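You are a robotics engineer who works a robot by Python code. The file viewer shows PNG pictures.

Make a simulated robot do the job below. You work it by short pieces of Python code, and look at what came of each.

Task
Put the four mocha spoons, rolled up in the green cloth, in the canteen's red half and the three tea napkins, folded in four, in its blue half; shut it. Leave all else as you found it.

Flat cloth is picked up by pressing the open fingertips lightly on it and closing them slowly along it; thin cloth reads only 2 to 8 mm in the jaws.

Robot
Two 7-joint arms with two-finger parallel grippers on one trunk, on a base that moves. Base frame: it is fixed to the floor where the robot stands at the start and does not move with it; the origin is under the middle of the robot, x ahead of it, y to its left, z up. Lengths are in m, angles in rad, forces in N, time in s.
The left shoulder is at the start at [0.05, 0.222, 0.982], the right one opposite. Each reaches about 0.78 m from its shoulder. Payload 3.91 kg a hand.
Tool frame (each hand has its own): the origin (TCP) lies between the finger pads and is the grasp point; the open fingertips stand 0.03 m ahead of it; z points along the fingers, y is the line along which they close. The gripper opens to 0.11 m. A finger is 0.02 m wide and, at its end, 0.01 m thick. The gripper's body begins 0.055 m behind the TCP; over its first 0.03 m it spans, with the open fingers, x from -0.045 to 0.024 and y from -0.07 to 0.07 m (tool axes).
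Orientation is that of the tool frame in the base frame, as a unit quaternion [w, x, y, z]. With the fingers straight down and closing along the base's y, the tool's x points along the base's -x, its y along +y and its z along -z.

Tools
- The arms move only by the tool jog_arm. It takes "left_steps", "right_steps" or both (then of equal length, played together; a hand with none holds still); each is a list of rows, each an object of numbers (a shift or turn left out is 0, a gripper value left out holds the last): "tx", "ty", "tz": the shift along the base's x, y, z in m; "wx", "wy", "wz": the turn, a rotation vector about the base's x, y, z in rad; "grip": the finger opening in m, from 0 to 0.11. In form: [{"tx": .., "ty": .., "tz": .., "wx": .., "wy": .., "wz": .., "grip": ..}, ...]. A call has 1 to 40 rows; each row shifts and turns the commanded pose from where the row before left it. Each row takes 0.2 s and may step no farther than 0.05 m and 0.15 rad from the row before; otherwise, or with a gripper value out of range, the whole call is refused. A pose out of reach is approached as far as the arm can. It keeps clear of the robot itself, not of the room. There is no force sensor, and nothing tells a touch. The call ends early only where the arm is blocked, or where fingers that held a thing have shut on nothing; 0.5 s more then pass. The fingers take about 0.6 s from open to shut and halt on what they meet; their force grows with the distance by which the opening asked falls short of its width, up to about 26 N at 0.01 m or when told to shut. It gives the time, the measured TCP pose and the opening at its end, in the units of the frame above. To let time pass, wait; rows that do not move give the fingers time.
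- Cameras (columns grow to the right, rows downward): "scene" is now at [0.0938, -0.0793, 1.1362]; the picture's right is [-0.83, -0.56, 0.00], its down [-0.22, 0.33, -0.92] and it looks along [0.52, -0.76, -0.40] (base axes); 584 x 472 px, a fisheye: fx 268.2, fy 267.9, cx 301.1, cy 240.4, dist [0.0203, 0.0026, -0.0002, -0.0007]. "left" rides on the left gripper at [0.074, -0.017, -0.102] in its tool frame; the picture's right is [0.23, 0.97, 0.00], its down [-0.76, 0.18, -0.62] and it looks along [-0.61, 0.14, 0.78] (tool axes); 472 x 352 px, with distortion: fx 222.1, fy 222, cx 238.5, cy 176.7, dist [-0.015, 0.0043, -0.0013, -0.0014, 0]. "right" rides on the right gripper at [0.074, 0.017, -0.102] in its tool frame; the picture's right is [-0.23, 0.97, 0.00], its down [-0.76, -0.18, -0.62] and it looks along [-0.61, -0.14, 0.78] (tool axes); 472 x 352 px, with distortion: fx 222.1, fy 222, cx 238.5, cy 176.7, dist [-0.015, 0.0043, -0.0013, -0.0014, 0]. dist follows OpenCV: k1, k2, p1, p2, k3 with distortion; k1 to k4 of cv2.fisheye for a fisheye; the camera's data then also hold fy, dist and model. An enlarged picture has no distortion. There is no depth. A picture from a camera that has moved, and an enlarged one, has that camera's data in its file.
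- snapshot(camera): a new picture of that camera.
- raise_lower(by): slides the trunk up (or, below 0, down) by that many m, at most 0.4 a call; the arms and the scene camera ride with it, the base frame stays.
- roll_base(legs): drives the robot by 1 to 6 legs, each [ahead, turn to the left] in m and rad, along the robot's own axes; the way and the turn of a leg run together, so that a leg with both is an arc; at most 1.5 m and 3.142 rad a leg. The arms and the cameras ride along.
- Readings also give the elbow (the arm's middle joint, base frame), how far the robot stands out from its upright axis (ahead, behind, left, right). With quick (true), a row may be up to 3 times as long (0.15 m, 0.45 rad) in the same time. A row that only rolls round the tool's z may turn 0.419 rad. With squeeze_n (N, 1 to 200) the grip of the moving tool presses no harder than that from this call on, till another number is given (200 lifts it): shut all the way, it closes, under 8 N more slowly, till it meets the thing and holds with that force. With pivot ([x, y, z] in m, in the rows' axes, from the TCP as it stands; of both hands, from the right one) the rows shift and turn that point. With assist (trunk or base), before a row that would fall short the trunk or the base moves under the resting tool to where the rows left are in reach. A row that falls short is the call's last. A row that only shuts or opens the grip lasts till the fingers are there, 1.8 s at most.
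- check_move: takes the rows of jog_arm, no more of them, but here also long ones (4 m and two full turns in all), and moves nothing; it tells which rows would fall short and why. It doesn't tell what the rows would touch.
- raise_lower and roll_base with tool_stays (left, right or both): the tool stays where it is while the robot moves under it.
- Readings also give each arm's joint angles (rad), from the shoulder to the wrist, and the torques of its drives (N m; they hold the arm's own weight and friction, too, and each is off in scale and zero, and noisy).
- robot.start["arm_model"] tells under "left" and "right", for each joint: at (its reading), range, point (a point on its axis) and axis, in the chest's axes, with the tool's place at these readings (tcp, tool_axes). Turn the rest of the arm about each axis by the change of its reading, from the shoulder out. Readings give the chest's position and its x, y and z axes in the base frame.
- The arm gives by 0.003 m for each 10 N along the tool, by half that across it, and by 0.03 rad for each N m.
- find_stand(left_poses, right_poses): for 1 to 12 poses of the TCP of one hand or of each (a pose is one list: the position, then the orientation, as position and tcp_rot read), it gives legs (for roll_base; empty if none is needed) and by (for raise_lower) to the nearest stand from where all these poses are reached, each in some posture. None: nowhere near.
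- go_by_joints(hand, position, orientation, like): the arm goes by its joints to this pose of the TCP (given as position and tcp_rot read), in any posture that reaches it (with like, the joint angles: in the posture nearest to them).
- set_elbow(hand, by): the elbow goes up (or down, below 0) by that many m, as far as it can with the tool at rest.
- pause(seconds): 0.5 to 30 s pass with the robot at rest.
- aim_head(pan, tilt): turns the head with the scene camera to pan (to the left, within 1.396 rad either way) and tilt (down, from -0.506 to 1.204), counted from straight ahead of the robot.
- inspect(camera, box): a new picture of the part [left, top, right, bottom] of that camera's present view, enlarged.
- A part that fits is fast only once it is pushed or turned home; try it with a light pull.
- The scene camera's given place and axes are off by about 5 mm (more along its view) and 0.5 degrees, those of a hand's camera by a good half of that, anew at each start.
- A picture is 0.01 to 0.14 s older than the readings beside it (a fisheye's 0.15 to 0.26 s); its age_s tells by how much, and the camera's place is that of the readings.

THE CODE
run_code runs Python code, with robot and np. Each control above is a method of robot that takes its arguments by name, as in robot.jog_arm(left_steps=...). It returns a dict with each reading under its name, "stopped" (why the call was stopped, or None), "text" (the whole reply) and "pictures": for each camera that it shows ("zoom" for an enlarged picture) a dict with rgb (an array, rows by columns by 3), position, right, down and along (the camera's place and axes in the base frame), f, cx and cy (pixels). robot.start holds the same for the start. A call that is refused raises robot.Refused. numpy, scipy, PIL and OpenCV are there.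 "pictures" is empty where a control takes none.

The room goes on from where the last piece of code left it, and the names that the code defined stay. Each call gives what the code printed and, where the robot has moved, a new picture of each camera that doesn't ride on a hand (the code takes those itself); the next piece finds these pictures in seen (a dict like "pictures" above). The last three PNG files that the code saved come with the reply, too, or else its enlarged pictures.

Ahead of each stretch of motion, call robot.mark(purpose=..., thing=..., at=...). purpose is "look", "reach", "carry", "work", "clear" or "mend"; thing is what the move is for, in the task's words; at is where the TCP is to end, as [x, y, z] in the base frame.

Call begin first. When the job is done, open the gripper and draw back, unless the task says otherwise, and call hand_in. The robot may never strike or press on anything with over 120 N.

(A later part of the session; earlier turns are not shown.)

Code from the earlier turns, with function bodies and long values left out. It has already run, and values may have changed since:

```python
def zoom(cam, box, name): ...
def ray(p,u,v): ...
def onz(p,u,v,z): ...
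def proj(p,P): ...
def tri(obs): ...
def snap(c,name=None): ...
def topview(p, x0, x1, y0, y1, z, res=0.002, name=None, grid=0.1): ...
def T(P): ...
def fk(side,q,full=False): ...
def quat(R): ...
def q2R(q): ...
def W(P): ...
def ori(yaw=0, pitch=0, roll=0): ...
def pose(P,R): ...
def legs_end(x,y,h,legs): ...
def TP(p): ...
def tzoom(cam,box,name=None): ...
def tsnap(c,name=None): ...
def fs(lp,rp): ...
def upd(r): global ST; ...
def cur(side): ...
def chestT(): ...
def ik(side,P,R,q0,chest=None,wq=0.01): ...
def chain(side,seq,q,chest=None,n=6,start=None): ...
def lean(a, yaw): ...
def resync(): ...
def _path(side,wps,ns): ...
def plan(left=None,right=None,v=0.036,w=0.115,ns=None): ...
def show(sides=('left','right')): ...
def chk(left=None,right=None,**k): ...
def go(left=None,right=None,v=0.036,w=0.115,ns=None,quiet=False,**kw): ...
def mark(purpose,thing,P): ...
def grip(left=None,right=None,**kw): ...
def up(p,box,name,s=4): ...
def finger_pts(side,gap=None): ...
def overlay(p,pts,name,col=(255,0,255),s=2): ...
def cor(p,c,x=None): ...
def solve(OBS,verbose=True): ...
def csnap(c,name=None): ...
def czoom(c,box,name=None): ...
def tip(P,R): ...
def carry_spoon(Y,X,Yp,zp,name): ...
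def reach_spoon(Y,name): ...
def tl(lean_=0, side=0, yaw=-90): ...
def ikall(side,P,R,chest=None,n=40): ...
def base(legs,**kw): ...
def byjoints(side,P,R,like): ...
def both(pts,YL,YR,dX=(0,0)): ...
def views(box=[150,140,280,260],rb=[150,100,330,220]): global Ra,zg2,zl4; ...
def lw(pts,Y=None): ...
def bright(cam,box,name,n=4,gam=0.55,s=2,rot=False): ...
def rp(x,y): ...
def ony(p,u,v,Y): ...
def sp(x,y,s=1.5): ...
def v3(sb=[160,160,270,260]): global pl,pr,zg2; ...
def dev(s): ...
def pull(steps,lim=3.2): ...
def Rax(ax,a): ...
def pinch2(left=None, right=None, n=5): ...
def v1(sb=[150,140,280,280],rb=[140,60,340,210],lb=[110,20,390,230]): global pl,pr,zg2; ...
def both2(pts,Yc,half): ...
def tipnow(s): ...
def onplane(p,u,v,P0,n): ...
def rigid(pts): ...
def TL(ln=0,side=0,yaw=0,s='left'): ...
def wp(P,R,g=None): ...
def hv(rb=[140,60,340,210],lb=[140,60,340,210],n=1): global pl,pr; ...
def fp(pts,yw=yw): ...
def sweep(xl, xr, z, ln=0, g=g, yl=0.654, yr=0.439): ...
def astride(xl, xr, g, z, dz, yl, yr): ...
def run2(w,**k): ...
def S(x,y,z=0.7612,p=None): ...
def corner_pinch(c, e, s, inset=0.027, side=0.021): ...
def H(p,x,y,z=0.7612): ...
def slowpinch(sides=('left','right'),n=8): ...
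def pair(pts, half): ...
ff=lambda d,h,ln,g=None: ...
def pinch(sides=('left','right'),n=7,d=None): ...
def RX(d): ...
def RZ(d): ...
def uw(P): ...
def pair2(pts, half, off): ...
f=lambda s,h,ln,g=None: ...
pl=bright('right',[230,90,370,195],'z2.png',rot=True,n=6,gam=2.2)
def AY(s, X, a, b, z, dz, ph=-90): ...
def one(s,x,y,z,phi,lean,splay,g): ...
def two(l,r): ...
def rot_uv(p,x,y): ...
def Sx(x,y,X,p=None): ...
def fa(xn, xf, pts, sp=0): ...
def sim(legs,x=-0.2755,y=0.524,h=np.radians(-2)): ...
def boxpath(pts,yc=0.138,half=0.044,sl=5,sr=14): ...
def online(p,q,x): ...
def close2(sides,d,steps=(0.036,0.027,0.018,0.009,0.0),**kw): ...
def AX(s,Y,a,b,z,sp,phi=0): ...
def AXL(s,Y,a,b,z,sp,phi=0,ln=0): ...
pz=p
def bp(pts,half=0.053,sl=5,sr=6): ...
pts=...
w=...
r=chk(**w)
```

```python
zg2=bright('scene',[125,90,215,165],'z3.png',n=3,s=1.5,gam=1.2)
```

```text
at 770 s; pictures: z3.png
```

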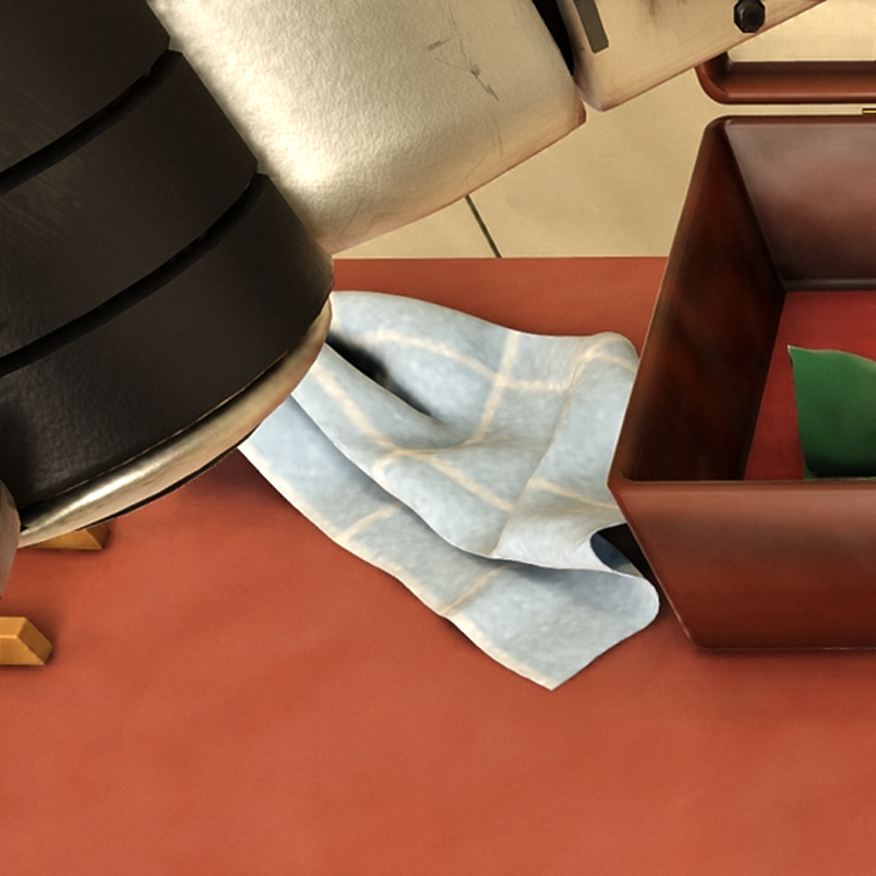

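```python
A=S(553,689); e1=S(443,615); e2=S(336,543); d1=S(610,650); print(A,e1,e2,d1,S(658,605,0.77),'overhang',S(495,558,0.78),S(570,567,0.78),'box corner',S(692,648,0.76),S(612,484,0.83))
```

```text
[0.3051 0.5227 0.7612] [0.3411 0.5711 0.7612] [0.3779 0.6205 0.7612] [0.3236 0.506  0.7612] [0.3361 0.4871 0.77  ] overhang [0.3486 0.5438 0.78  ] [0.344  0.5158 0.78  ] box corner [0.3256 0.477  0.76  ] [0.3253 0.474  0.83  ]
at 770 s; pictures: none, as the robot has not moved
```

```python
e=np.array([0.6,0.8]); d=np.array([0.8,-0.6]); P=A[:2]+0.0265*e+0.010*d; print(P)
mark('reach','blue tea napkin',[P[0],P[1],0.79])
w=two([(0.31,0.32,0.88,15,8,3,0.03),(0.305,0.48,0.865,42,2,0,0.038),(P[0]-0.003,P[1]-0.002,0.80,53,0,0,0.041)],
      [(0.29,0.07,0.88,0,10,12,0.025),(0.21,0.05,0.885,0,4,28,0.03),(0.15,0.05,0.885,0,0,45,0.035)])
r=chk(**w); print(r['text'][:300])
if 'every row' in r['text']:
    go(**w)
    hv([80,20,400,300],[80,20,400,300])
```

```text
[0.329  0.5379]
12 rows: every row is in reach
every row is in reach
  !! ["left joints allow a turn about the tool's z of: [2.618, -3.491]", "right joints allow a turn about the tool's z of: [4.538, -1.92]"]
t 773.0 rows 12
  left P [0.3251 0.5362 0.8295] dP [-0.9  0.2 -0.5] dR 0.003 gap 0.0409 q [ 1.23  0.69 -1.26  0.97  1.3  -1.49 -0.38] tau [21.36, 1.88, 3.13, 1.25, -0.02, -0.17, 0.12]
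  right P [0.1496 0.0297 0.9056] dP [-0.4  0.9 -0.6] dR 0.006 gap 0.0336 q [ 1.53  1.16 -1.81  1.96  2.16 -0.84 -1.12] tau [8.99, -0.45, 6.23, 0.89, 0.45, 0.28, 0.02]
at 773 s; pictures: scene, z1.png, z2.png
```

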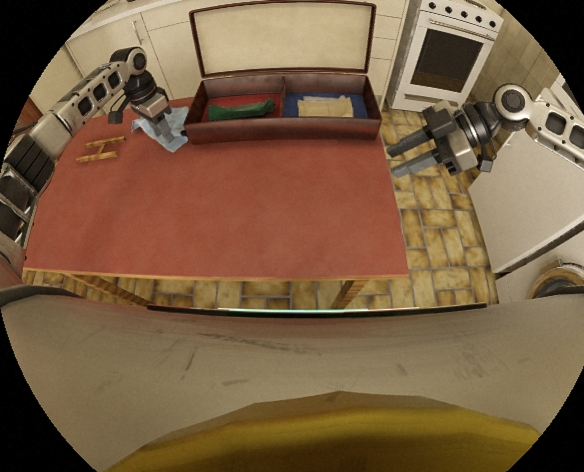

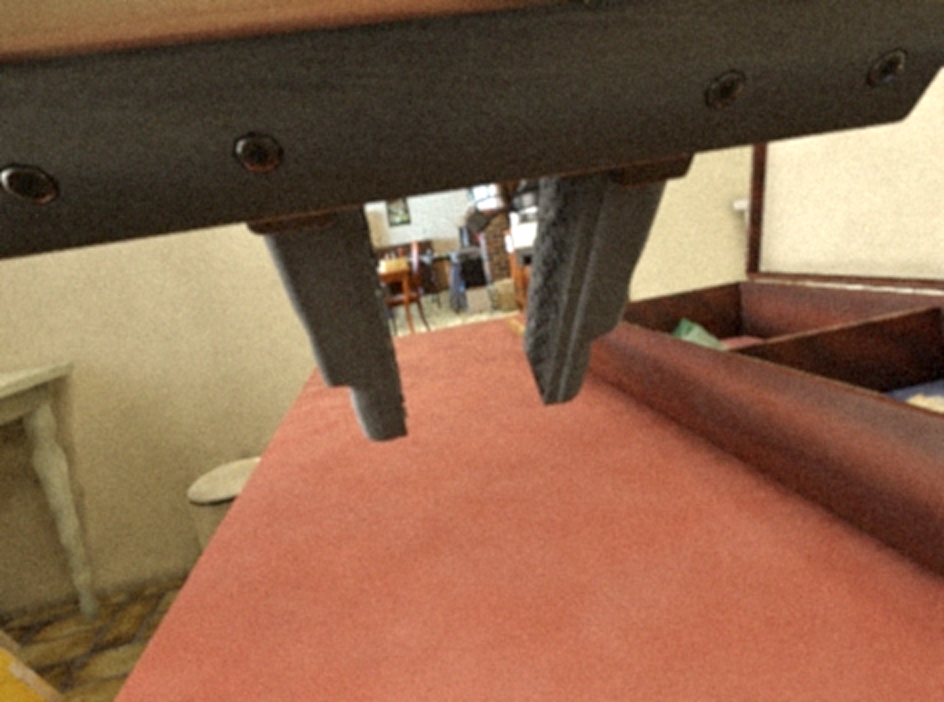

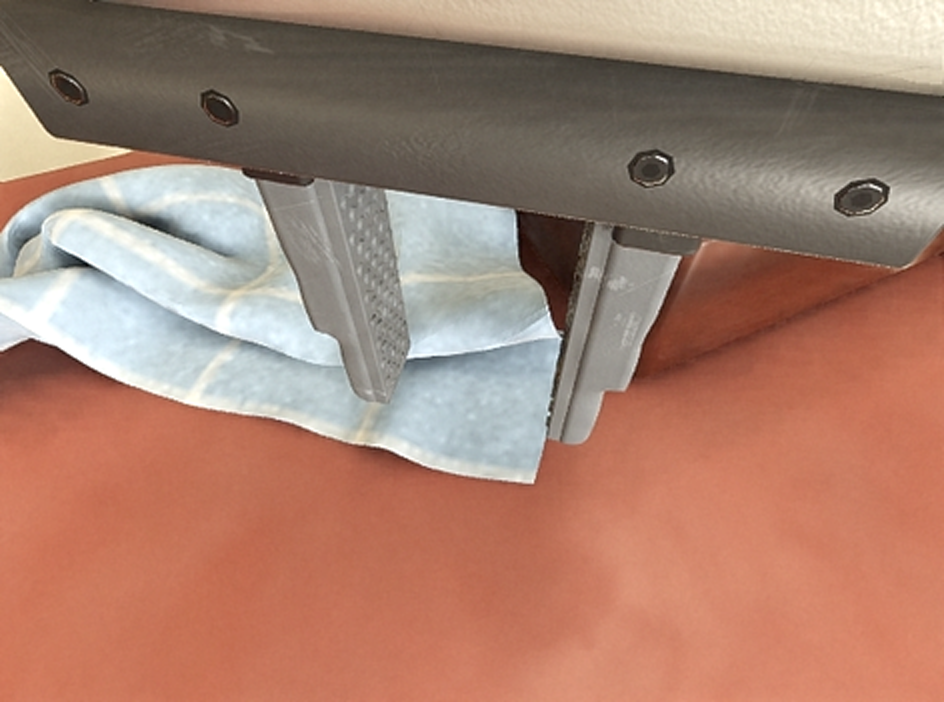

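```python
A2=H(pl,535,484); q1=H(pl,365,446); q2=H(pl,547,420); print(A2,q1,q2,'fold',H(pl,410,358,0.775),H(pl,330,366,0.772))
e=(q1-A2)[:2]; e/=np.linalg.norm(e); d=np.array([e[1],-e[0]]); ph=np.degrees(np.arctan2(e[1],e[0])); P=A2[:2]+0.0275*e+0.0115*d+np.array([0.0008,0]); print(P,ph)
if np.linalg.norm(P-np.array([0.329,0.538]))<0.008:
    go(left=[one('left',P[0],P[1],0.768,ph,0,0,0.043),one('left',P[0],P[1],0.7595,ph,0,0,0.043)],ns=[2,2],quiet=True)
    close2(('left',),{'left':[-0.012*e[0],-0.012*e[1],0]},steps=(0.034,0.025,0.017,0.009,0.0))
    hv([80,20,400,300],[120,60,360,240])
```

```text
[0.3077 0.5232 0.7612] [0.3414 0.5681 0.7612] [0.3256 0.5093 0.7612] fold [0.3588 0.545  0.775 ] [0.3687 0.5704 0.772 ]
[0.3342 0.5383] 53.06188663876444
  !! ["left joints allow a turn about the tool's z of: [2.443, -3.491]"]
  !! ["left joints allow a turn about the tool's z of: [2.618, -3.491]"]
t 775.9 rows 5
  left P [0.3269 0.5289 0.7913] dP [-0.1  0.2  1.8] dR 0.009 gap 0.0095 q [ 1.17  0.64 -1.26  0.91  1.27 -1.42 -0.4 ] tau [17.38, 1.71, 1.97, 0.67, 0.13, -0.23, 0.09]
at 776 s; pictures: scene, z1.png, z2.png
```

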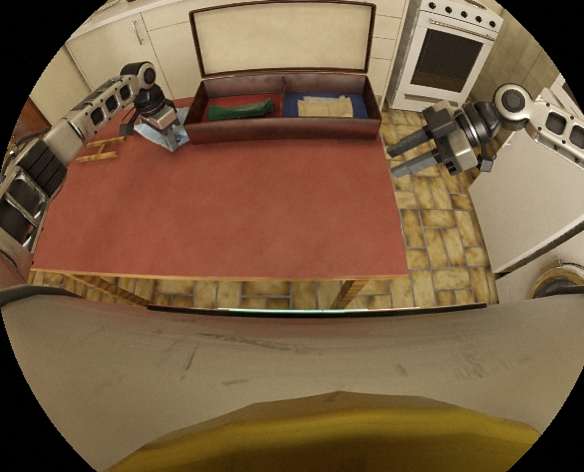

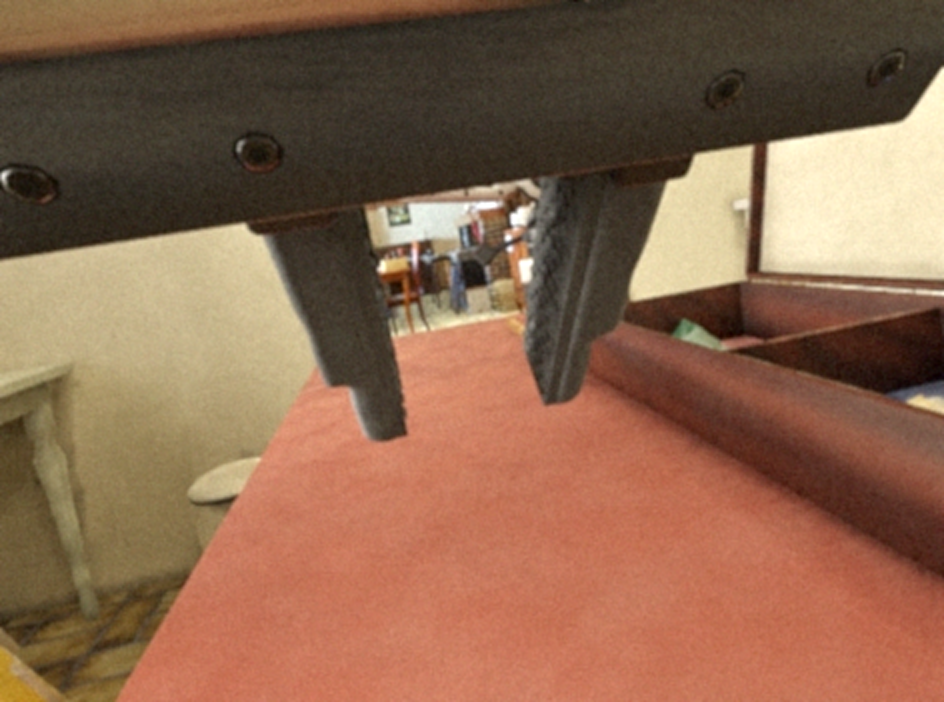

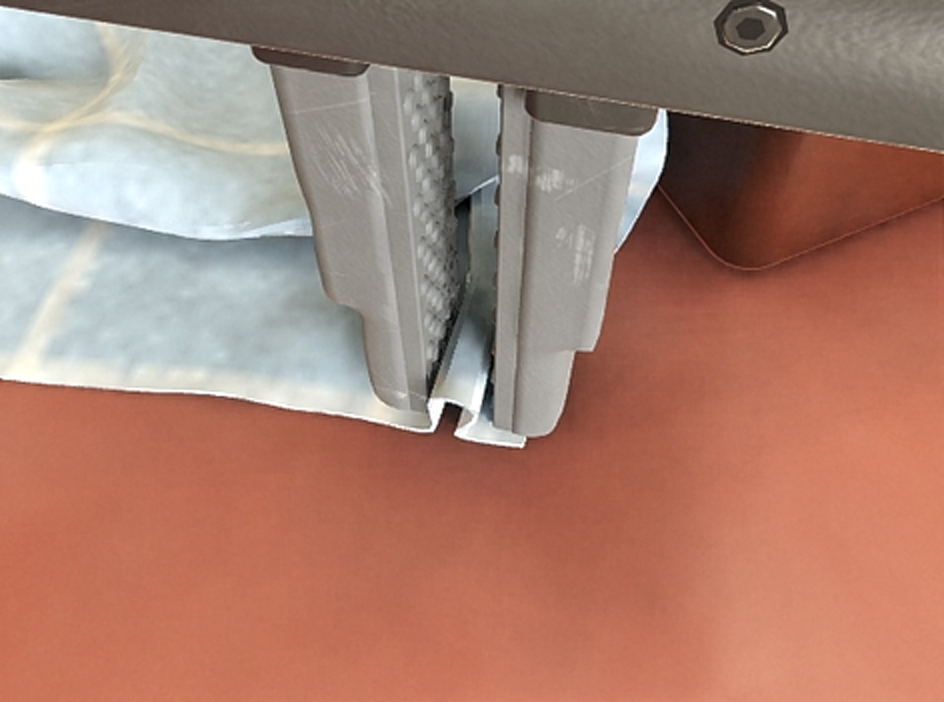

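```python
mark('carry','blue tea napkin',[0.16,0.32,1.12])
w=dict(left=[one('left',0.32,0.528,0.80,50,0,0,0),one('left',0.27,0.51,0.92,35,5,3,0),one('left',0.21,0.43,1.04,15,12,6,0),one('left',0.16,0.32,1.095,0,15,8,0)])
r=chk(**w); print(r['text'][:300])
if 'every row' in r['text']:
    go(**w,v=0.03)
    hv([40,20,440,320],[40,20,440,340])
    zg2=bright('scene',[130,20,400,260],'z3.png',n=2,s=1.5,gam=1.2)
```

```text
15 rows: every row is in reach
every row is in reach
  !! ["left joints allow a turn about the tool's z of: [2.618, -3.316]"]
t 780.0 rows 18
  left P [0.1518 0.3247 1.1228] dP [-0.5  0.6 -0.9] dR 0.003 gap 0.0088 q [ 1.83  0.75 -1.22  2.    1.76 -1.76 -0.28] tau [14.43, -0.64, 3.54, -2.23, -0.09, 0.21, 0.14]
at 782 s; pictures: scene, z1.png, z2.png, z3.png
```

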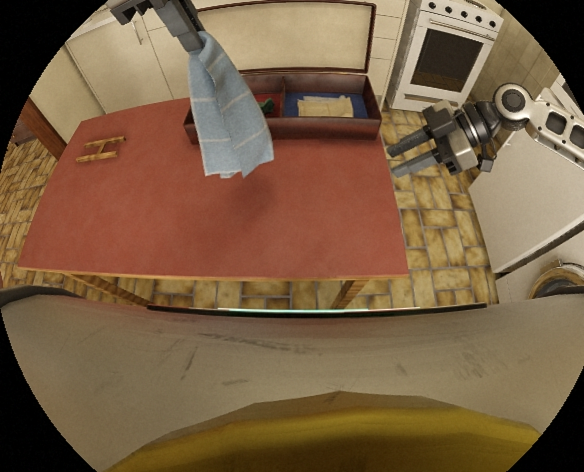

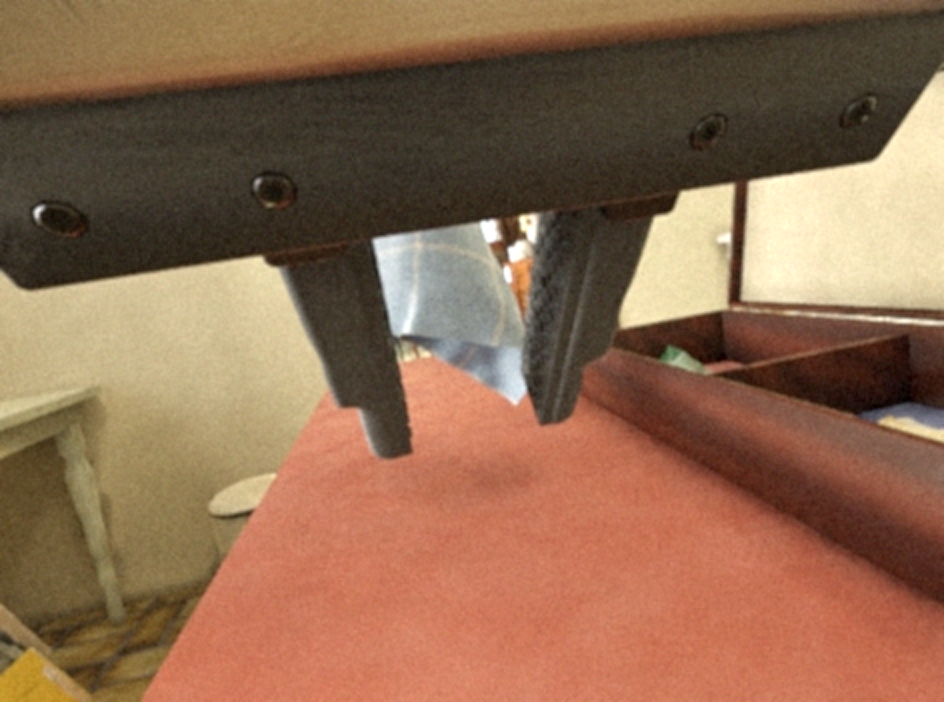

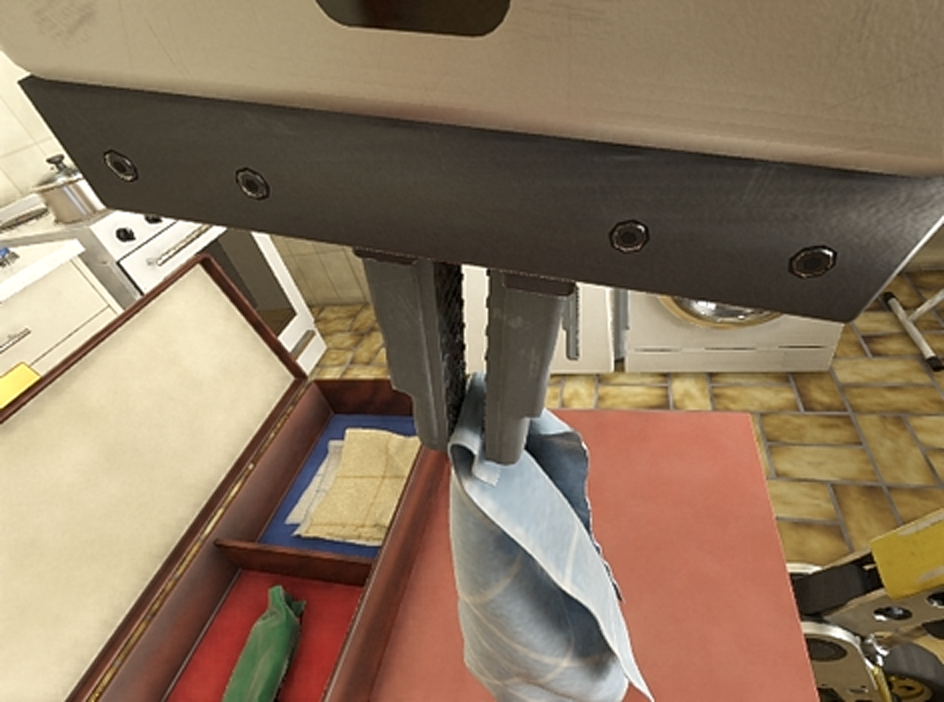

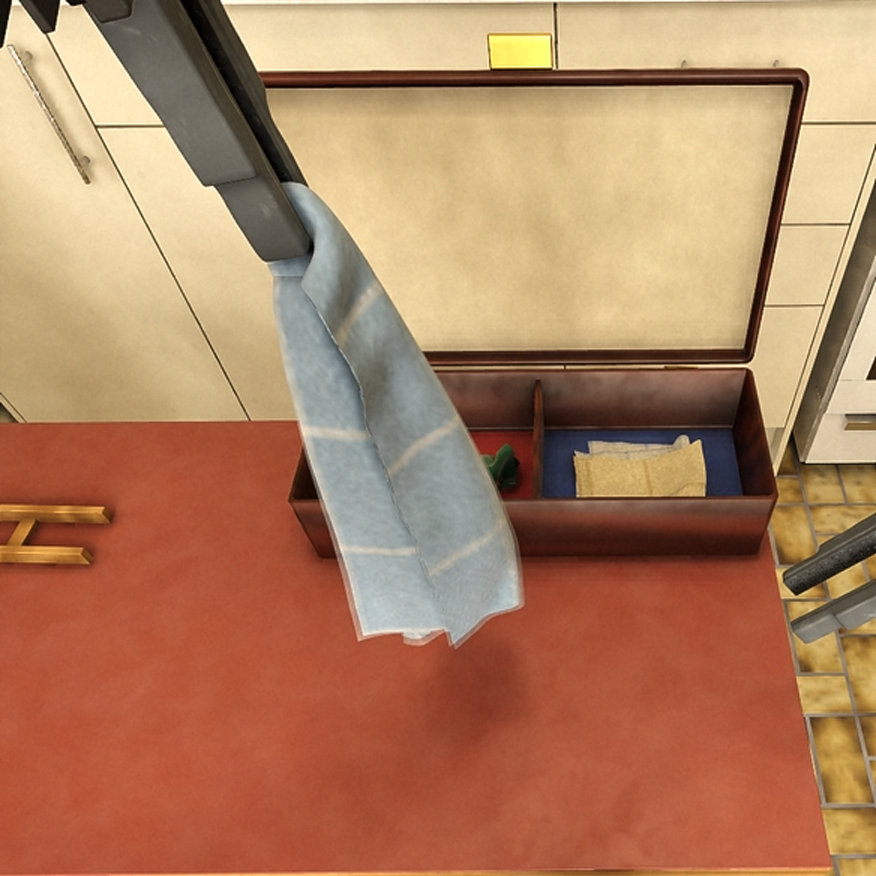

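```python
pl=bright('left',[80,130,300,300],'z2.png',n=2,gam=1.0,s=2,rot=True)
pr=bright('right',[190,120,320,220],'z1.png',n=4,gam=1.0,s=2,rot=True)
zg2=bright('scene',[190,130,290,200],'z3.png',n=2,s=1.5,gam=1.2)
```

```text
at 787 s; pictures: z2.png, z1.png, z3.png
```

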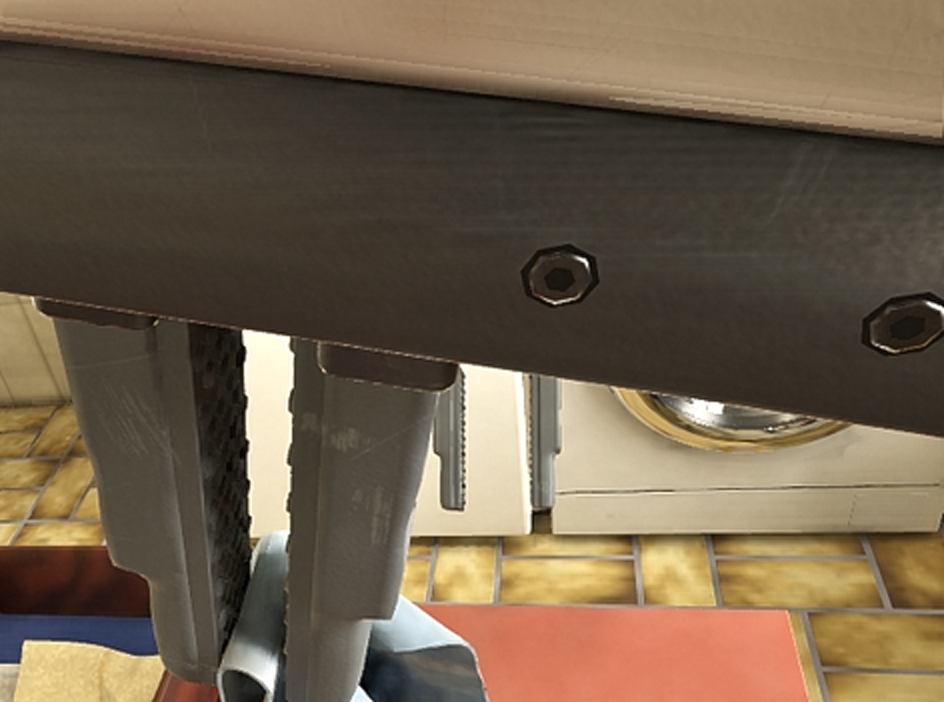

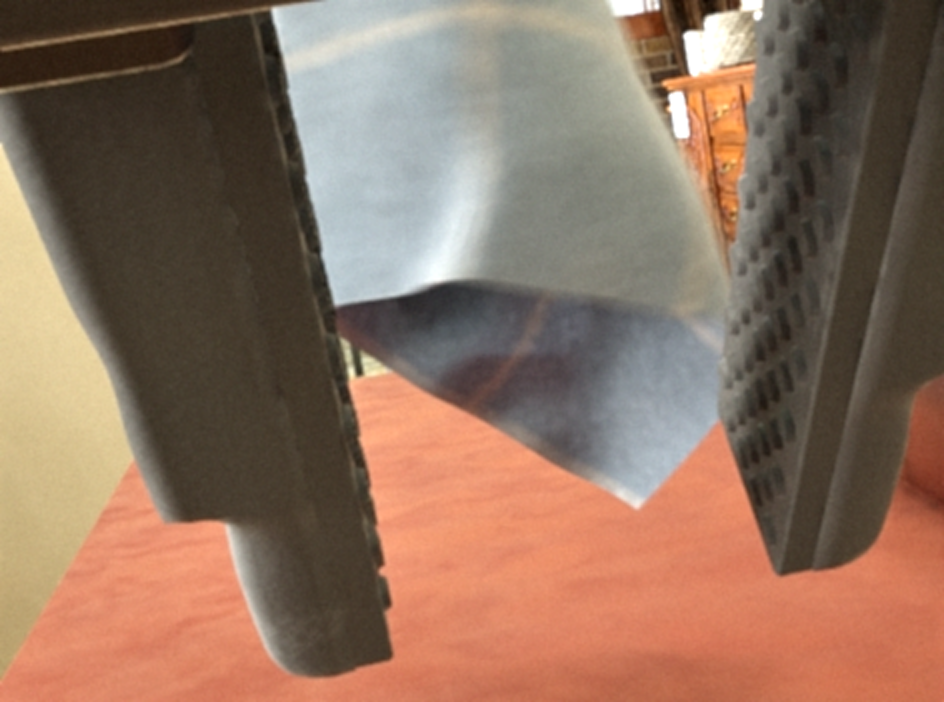

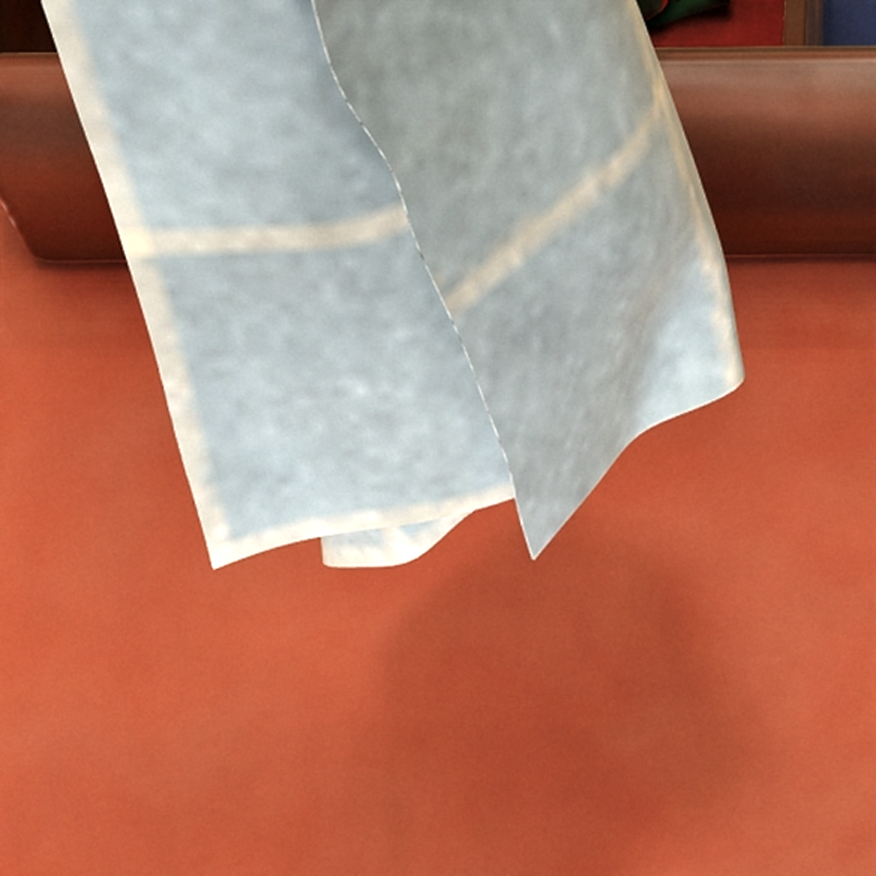

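```python
pl=bright('left',[110,0,310,150],'z2.png',n=1,gam=1.0,s=2,rot=True)
pr=bright('right',[190,120,320,220],'z1.png',n=1,gam=1.0,s=2,rot=True)
zg2=bright('scene',[190,130,290,200],'z3.png',n=1,s=1.5,gam=1.2)
```

```text
at 787 s; pictures: z2.png, z1.png, z3.png
```

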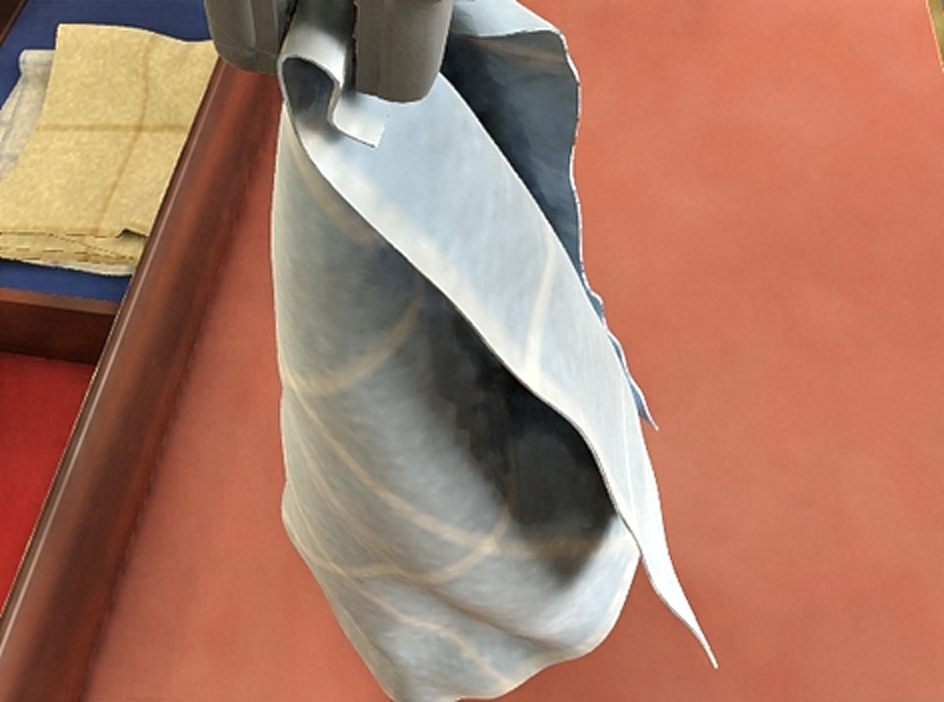

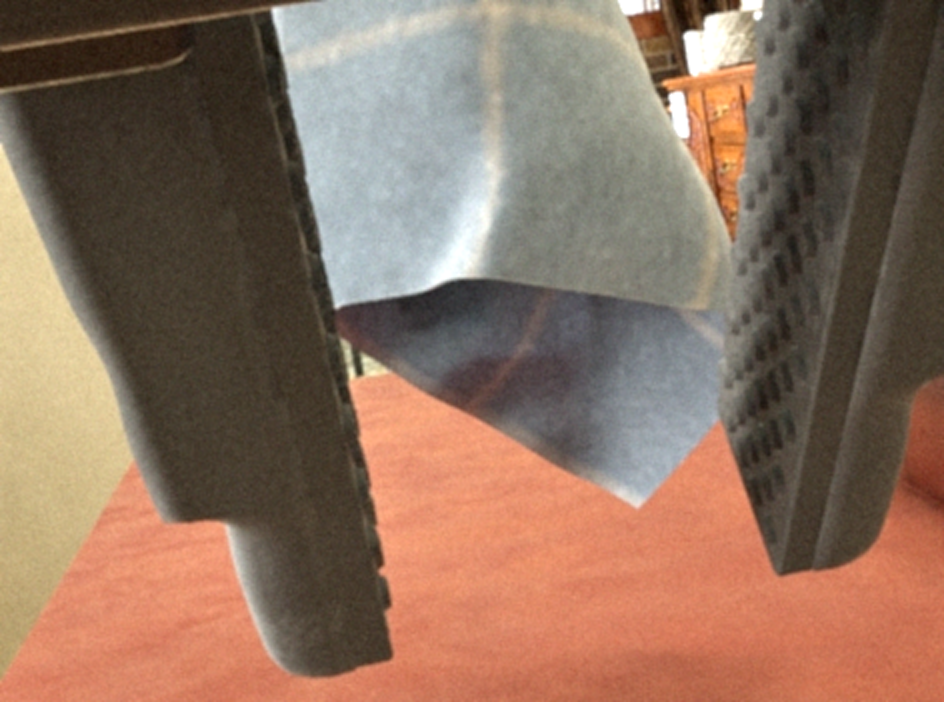

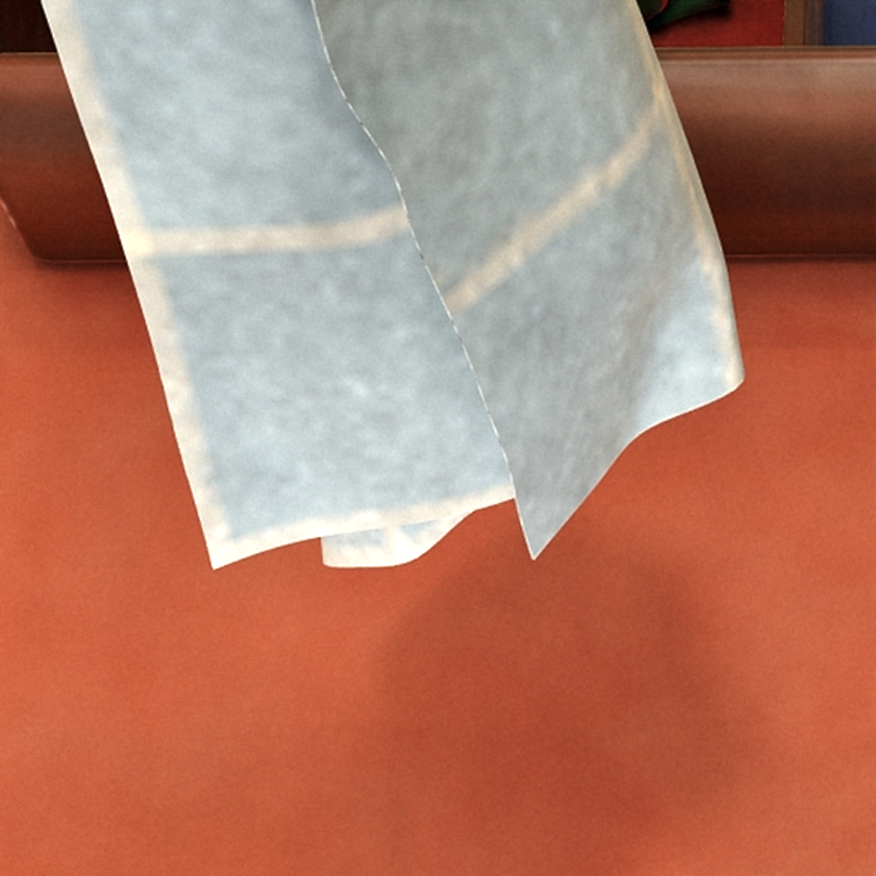

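```python
def ray(f):
    a=f(0.80); b=f(1.0); d=(b-a); return a,d/np.linalg.norm(d)
def tri2(f1,f2):
    a,u=ray(f1); b,v=ray(f2); M=np.stack([u,-v],1); t=np.linalg.lstsq(M,b-a,rcond=None)[0]; p,q=a+t[0]*u,b+t[1]*v; return np.round((p+q)/2,4),round(float(np.linalg.norm(p-q)),4)
Dp=tri2(lambda z:H(pl,657,430,z),lambda z:S(533,559,z)); Bp=tri2(lambda z:H(pl,716,667,z),lambda z:S(214,569,z)); print('D',Dp,'B',Bp)
print('DC quarter',tri2(lambda z:H(pr,470,278,z),lambda z:S(742,383,z)),tri2(lambda z:H(pr,425,290,z),lambda z:S(640,432,z)))
print('AD edge',tri2(lambda z:H(pl,600,300,z),lambda z:S(450,315,z)))
```

```text
Traceback (most recent call last):
  File "code272", line 2, in ray
    a=f(0.80); b=f(1.0); d=(b-a); return a,d/np.linalg.norm(d)
  File "code272", line 5, in <lambda>
    Dp=tri2(lambda z:H(pl,657,430,z),lambda z:S(533,559,z)); Bp=tri2(lambda z:H(pl,716,667,z),lambda z:S(214,569,z)); print('D',Dp,'B',Bp)
                     ~^^^^^^^^^^^^^^
  File "code140", line 1, in H
    def H(p,x,y,z=0.7612): return onz(p,*rp(x,y),z)
                                  ~~~^^^^^^^^^^^^^^
  File "code3", line 21, in onz
    o,d=ray(p,u,v); return o+d*(z-o[2])/d[2]
        ~~~^^^^^^^
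TypeError: ray() takes 1 positional argument but 3 were given
at 787 s; pictures: none, as the robot has not moved
```

```python
print({k:(v if k!='rgb' else v.shape) for k,v in pl.items()})
import cv2
def ray(p,u,v):
    f=p['f']; fy=p.get('fy') or f; dist=p.get('dist'); model=str(p.get('model') or '')
    K=np.array([[f,0,p['cx']],[0,fy,p['cy']],[0,0,1.]]); pt=np.array([[[u,v]]],float)
    if dist is not None and len(dist) and np.any(np.array(dist)!=0):
        x,y=(cv2.fisheye.undistortPoints(pt,K,np.array(dist,float)[:4]) if 'fish' in model else cv2.undistortPoints(pt,K,np.array(dist,float)))[0,0]
    else: x,y=(u-p['cx'])/f,(v-p['cy'])/fy
    d=np.array(p['right'])*x+np.array(p['down'])*y+np.array(p['along'])
    return np.array(p['position'],float),d/np.linalg.norm(d)
def ray2(f):
    a=f(0.80); b=f(1.0); d=(b-a); return a,d/np.linalg.norm(d)
def tri2(f1,f2):
    a,u=ray2(f1); b,v=ray2(f2); M=np.stack([u,-v],1); t=np.linalg.lstsq(M,b-a,rcond=None)[0]; p,q=a+t[0]*u,b+t[1]*v; return np.round((p+q)/2,4),round(float(np.linalg.norm(p-q)),4)
print('check box foot (0.3256,0.477):',S(38,260,0.76),' old zoom check',H(pz,577,578,0.766))
Dp=tri2(lambda z:H(pl,657,430,z),lambda z:S(533,559,z)); Bp=tri2(lambda z:H(pl,716,667,z),lambda z:S(214,569,z)); print('D',Dp,'B',Bp)
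print('DC quarter',tri2(lambda z:H(pr,470,278,z),lambda z:S(742,383,z)),tri2(lambda z:H(pr,425,290,z),lambda z:S(640,432,z)))
print('AD edge',tri2(lambda z:H(pl,600,300,z),lambda z:S(450,315,z)))
```

```text
{'position': array([0.1126, 0.4104, 1.2042]), 'right': array([0.9494, 0.2262, 0.2178]), 'down': array([-0.0124, -0.6662,  0.7457]), 'along': array([ 0.3137, -0.7107, -0.6296]), 'f': 515.1, 'cx': 301.7, 'cy': 412.5, 'age_s': 0.05, 'rgb': (351, 472, 3)}
check box foot (0.3256,0.477): [0.3253 0.4745 0.76  ]  old zoom check [0.1249 0.3299 0.766 ]
D (array([0.1202, 0.2877, 0.8832]), 0.0016) B (array([0.1063, 0.344 , 0.8984]), 0.0019)
DC quarter (array([0.158 , 0.2475, 0.8913]), 0.0017) (array([0.1486, 0.2681, 0.8881]), 0.0022)
AD edge (array([0.1289, 0.2872, 0.9454]), 0.0128)
at 787 s; pictures: none, as the robot has not moved
```

```python
mark('reach','blue tea napkin',[0.17,0.27,0.90])
w=two([(0.145,0.31,1.097,45,15,8,0),(0.13,0.30,1.10,90,15,8,0),(0.12,0.295,1.10,120,15,8,0)],
      [(0.155,0.08,0.893,-2,0,58,0.03),(0.16,0.13,0.90,-4,0,70,0.028),(0.163,0.19,0.905,-5,0,78,0.028)])
r=chk(**w); print(r['text'][:300])
if 'every row' in r['text']:
    go(**w)
    robot.pause(seconds=1.5)
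    pl=bright('left',[110,0,310,150],'z2.png',n=1,gam=1.0,s=2,rot=True)
    pr=bright('right',[150,90,350,240],'z1.png',n=1,gam=1.0,s=2,rot=True)
    zg2=bright('scene',[200,120,340,220],'z3.png',n=1,s=1.5,gam=1.2)
```

```text
19 rows: every row is in reach
every row is in reach
  !! ["left joints allow a turn about the tool's z of: [4.887, -1.745]", "right joints allow a turn about the tool's z of: [4.712, -1.92]"]
t 791.5 rows 19
  left P [0.1199 0.2864 1.1281] dP [-0.3  0.2 -0.6] dR 0.004 gap 0.0091 q [ 2.31  0.36 -1.8   1.74  2.17 -1.81  1.79] tau [14.36, 0.35, 2.73, -2.91, -0.05, -0.34, 0.1]
  right P [0.16   0.162  0.9117] dP [-0.4  1.2  0.5] dR 0.005 gap 0.0276 q [ 0.88  0.89 -1.29  1.88  2.45 -0.52 -1.46] tau [8.56, 2.45, 6.2, 3.07, 0.4, 0.23, 0.03]
at 795 s; pictures: scene, z2.png, z1.png, z3.png
```

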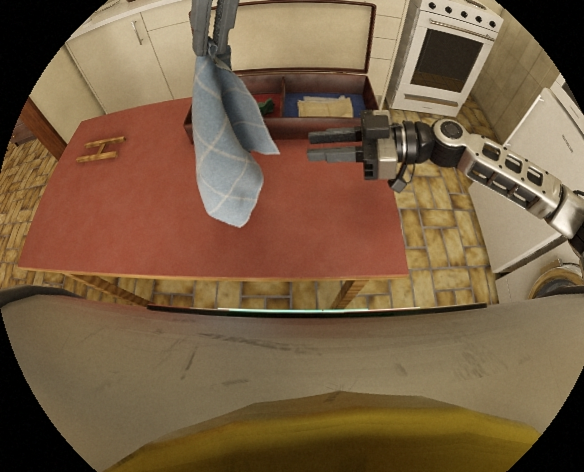

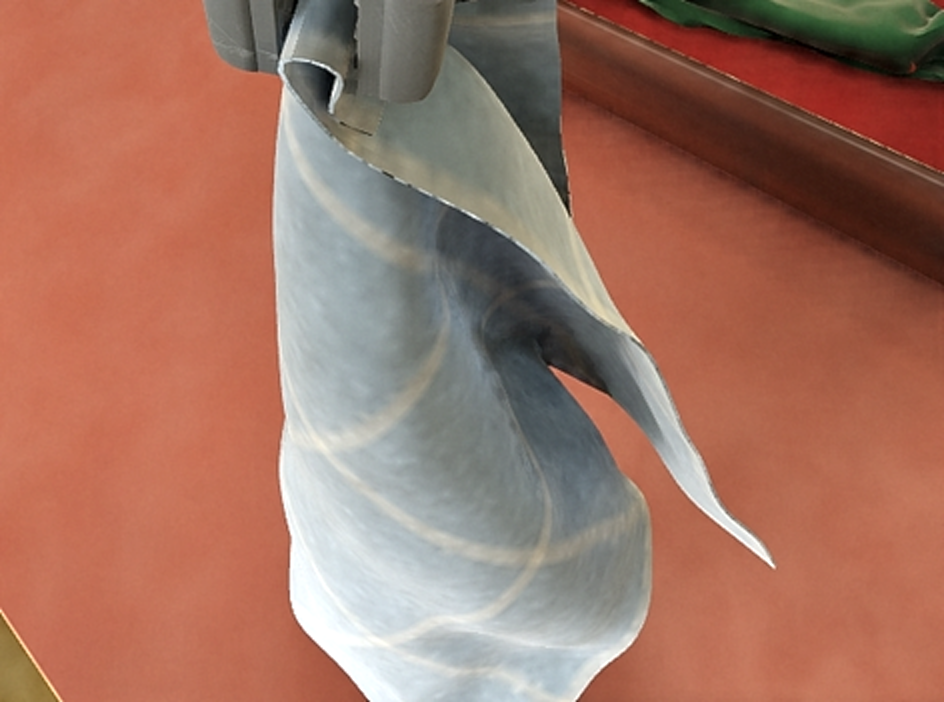

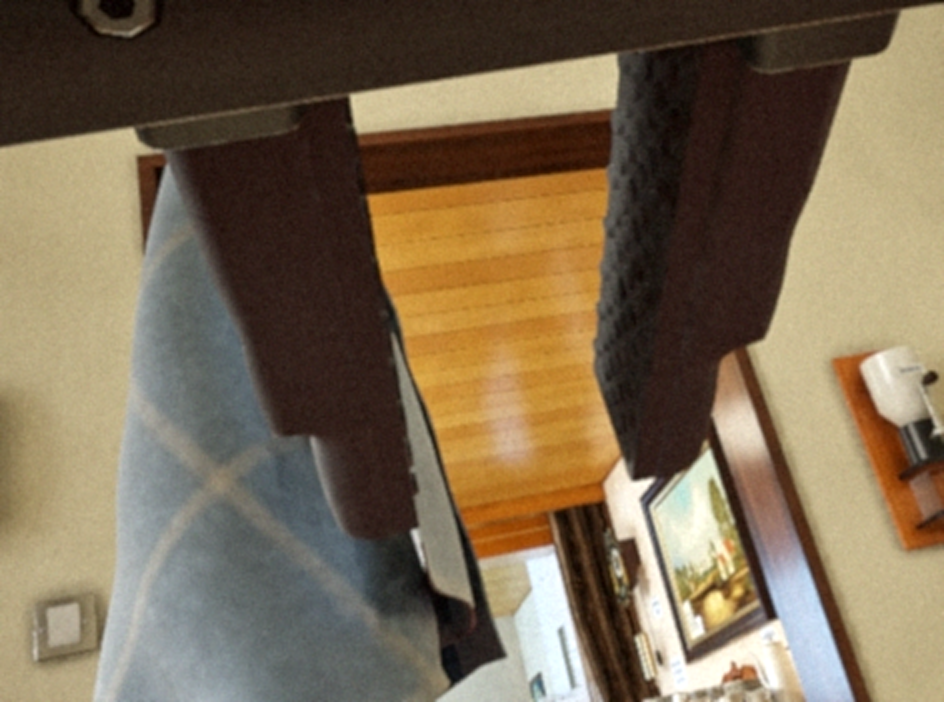

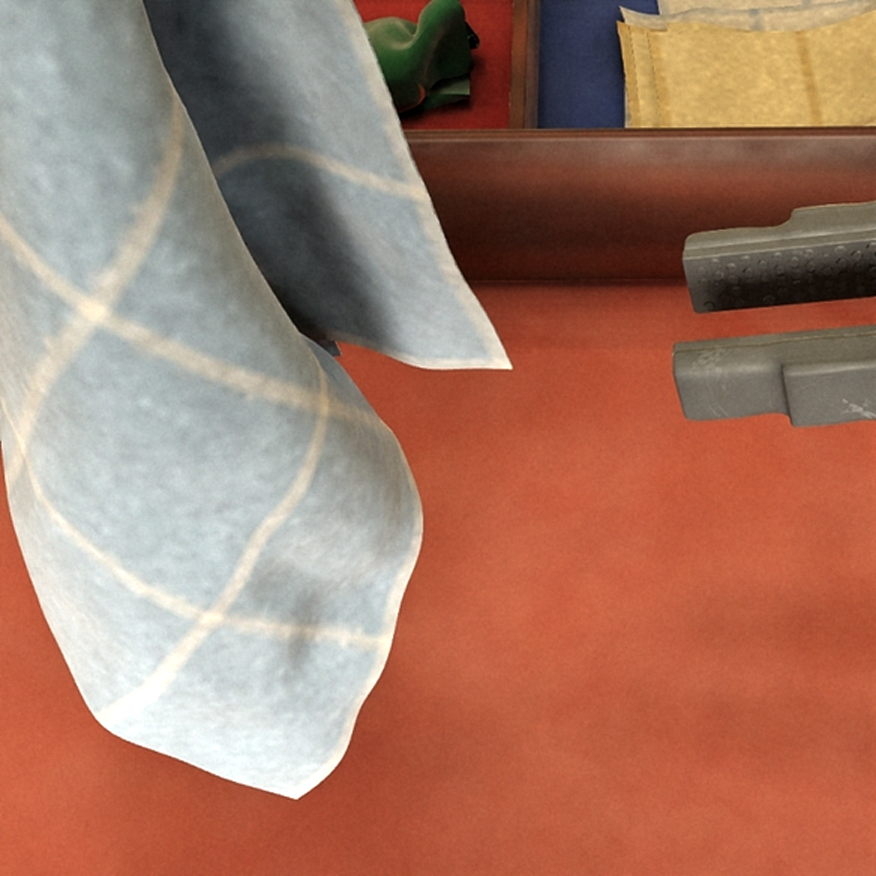

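```python
pl=bright('left',[110,0,310,150],'z2.png',n=1,gam=1.0,s=2,rot=True)
zg2=bright('scene',[200,120,340,220],'z3.png',n=1,s=1.5,gam=1.2)
print('B',tri2(lambda z:H(pl,775,568,z),lambda z:S(512,369,z)),tri2(lambda z:H(pr,473,607,z),lambda z:S(512,369,z)))
print('BC',tri2(lambda z:H(pl,690,495,z),lambda z:S(418,367,z)),tri2(lambda z:H(pl,612,397,z),lambda z:S(345,345,z)))
print('AB quarter',tri2(lambda z:H(pl,643,345,z),lambda z:S(428,194,z)),'AB mid',tri2(lambda z:H(pl,716,495,z),lambda z:S(478,300,z)))
```

```text
B (array([0.1532, 0.2376, 0.8976]), 0.0002) (array([0.1577, 0.2381, 0.8935]), 0.001)
BC (array([0.1556, 0.2626, 0.8958]), 0.0022) (array([0.1643, 0.2875, 0.8961]), 0.006)
AB quarter (array([0.1578, 0.2641, 0.9559]), 0.022) AB mid (array([0.1502, 0.2478, 0.9262]), 0.0077)
at 795 s; pictures: z2.png, z3.png
```

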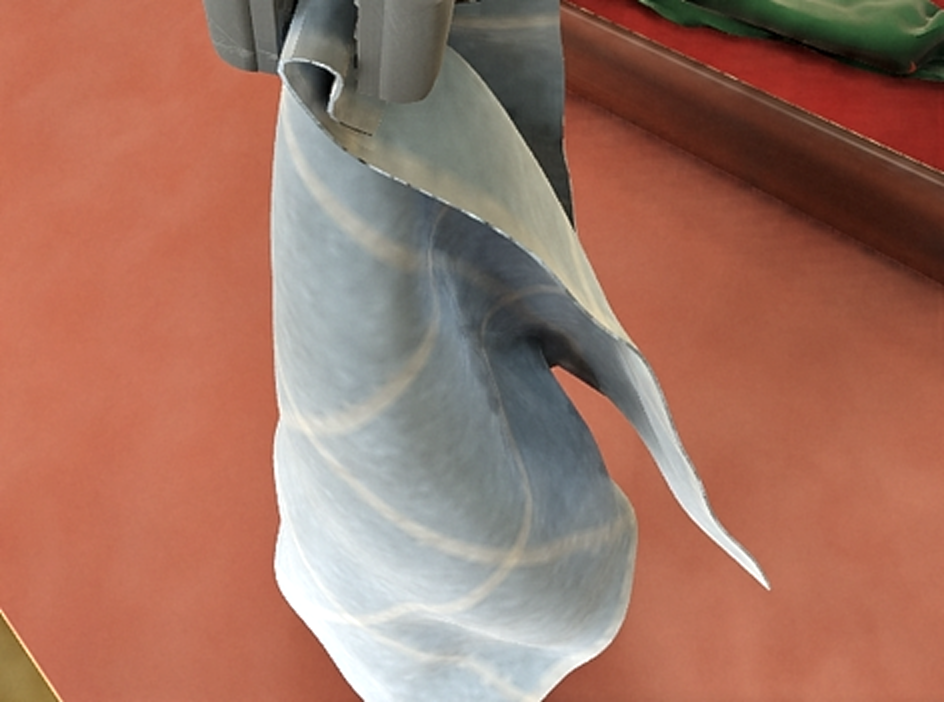

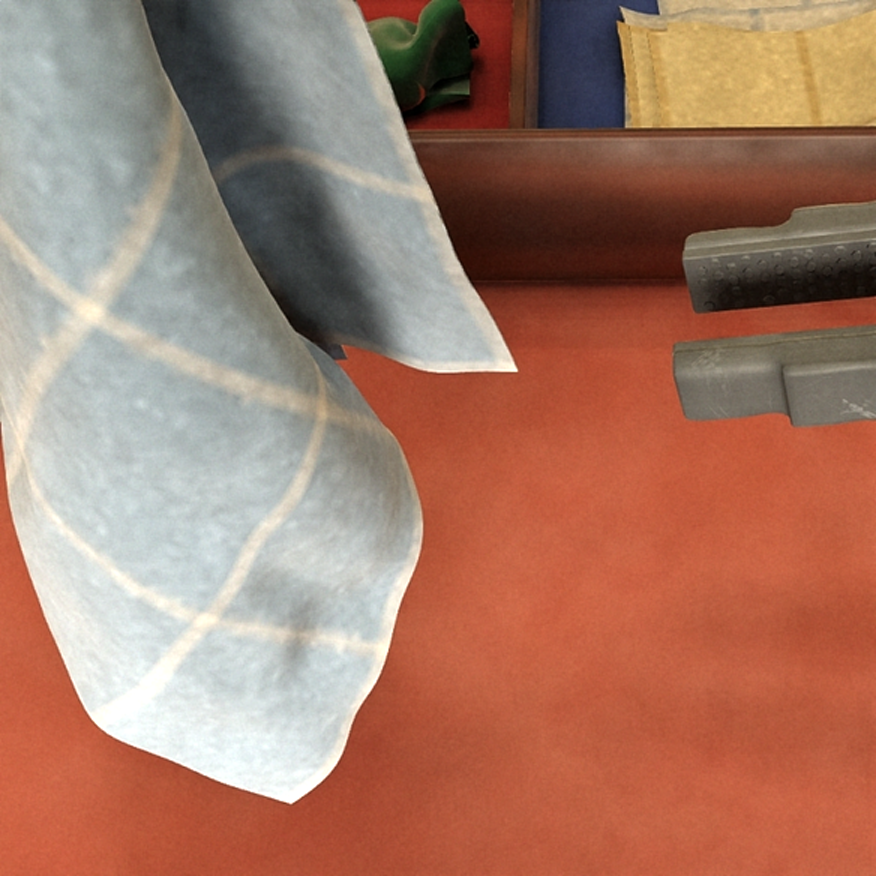

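```python
mark('reach','blue tea napkin',[0.155,0.232,0.911])
go(right=[one('right',0.155,0.225,0.908,-2,0,82,0.03),one('right',0.155,0.259,0.907,-2,0,83,0.028),one('right',0.155,0.262,0.907,-2,0,83,0.012),one('right',0.155,0.262,0.907,-2,0,83,0.0)],ns=[2,2,1,1])
pr=bright('right',[150,90,350,240],'z1.png',n=1,gam=0.7,s=2,rot=True)
zg2=bright('scene',[200,120,340,220],'z3.png',n=1,s=1.5,gam=1.2)
```

```text
!! ["right joints allow a turn about the tool's z of: [4.712, -1.92]"]
t 796.7 rows 6
  right P [0.1535 0.2333 0.9108] dP [-0.4  1.1  0.1] dR 0.005 gap 0.0018 q [ 0.86  0.68 -1.31  1.81  2.46 -0.46 -1.5 ] tau [9.53, 0.29, 6.11, 3.72, 0.43, 0.1, -0.01]
at 798 s; pictures: scene, z1.png, z3.png
```

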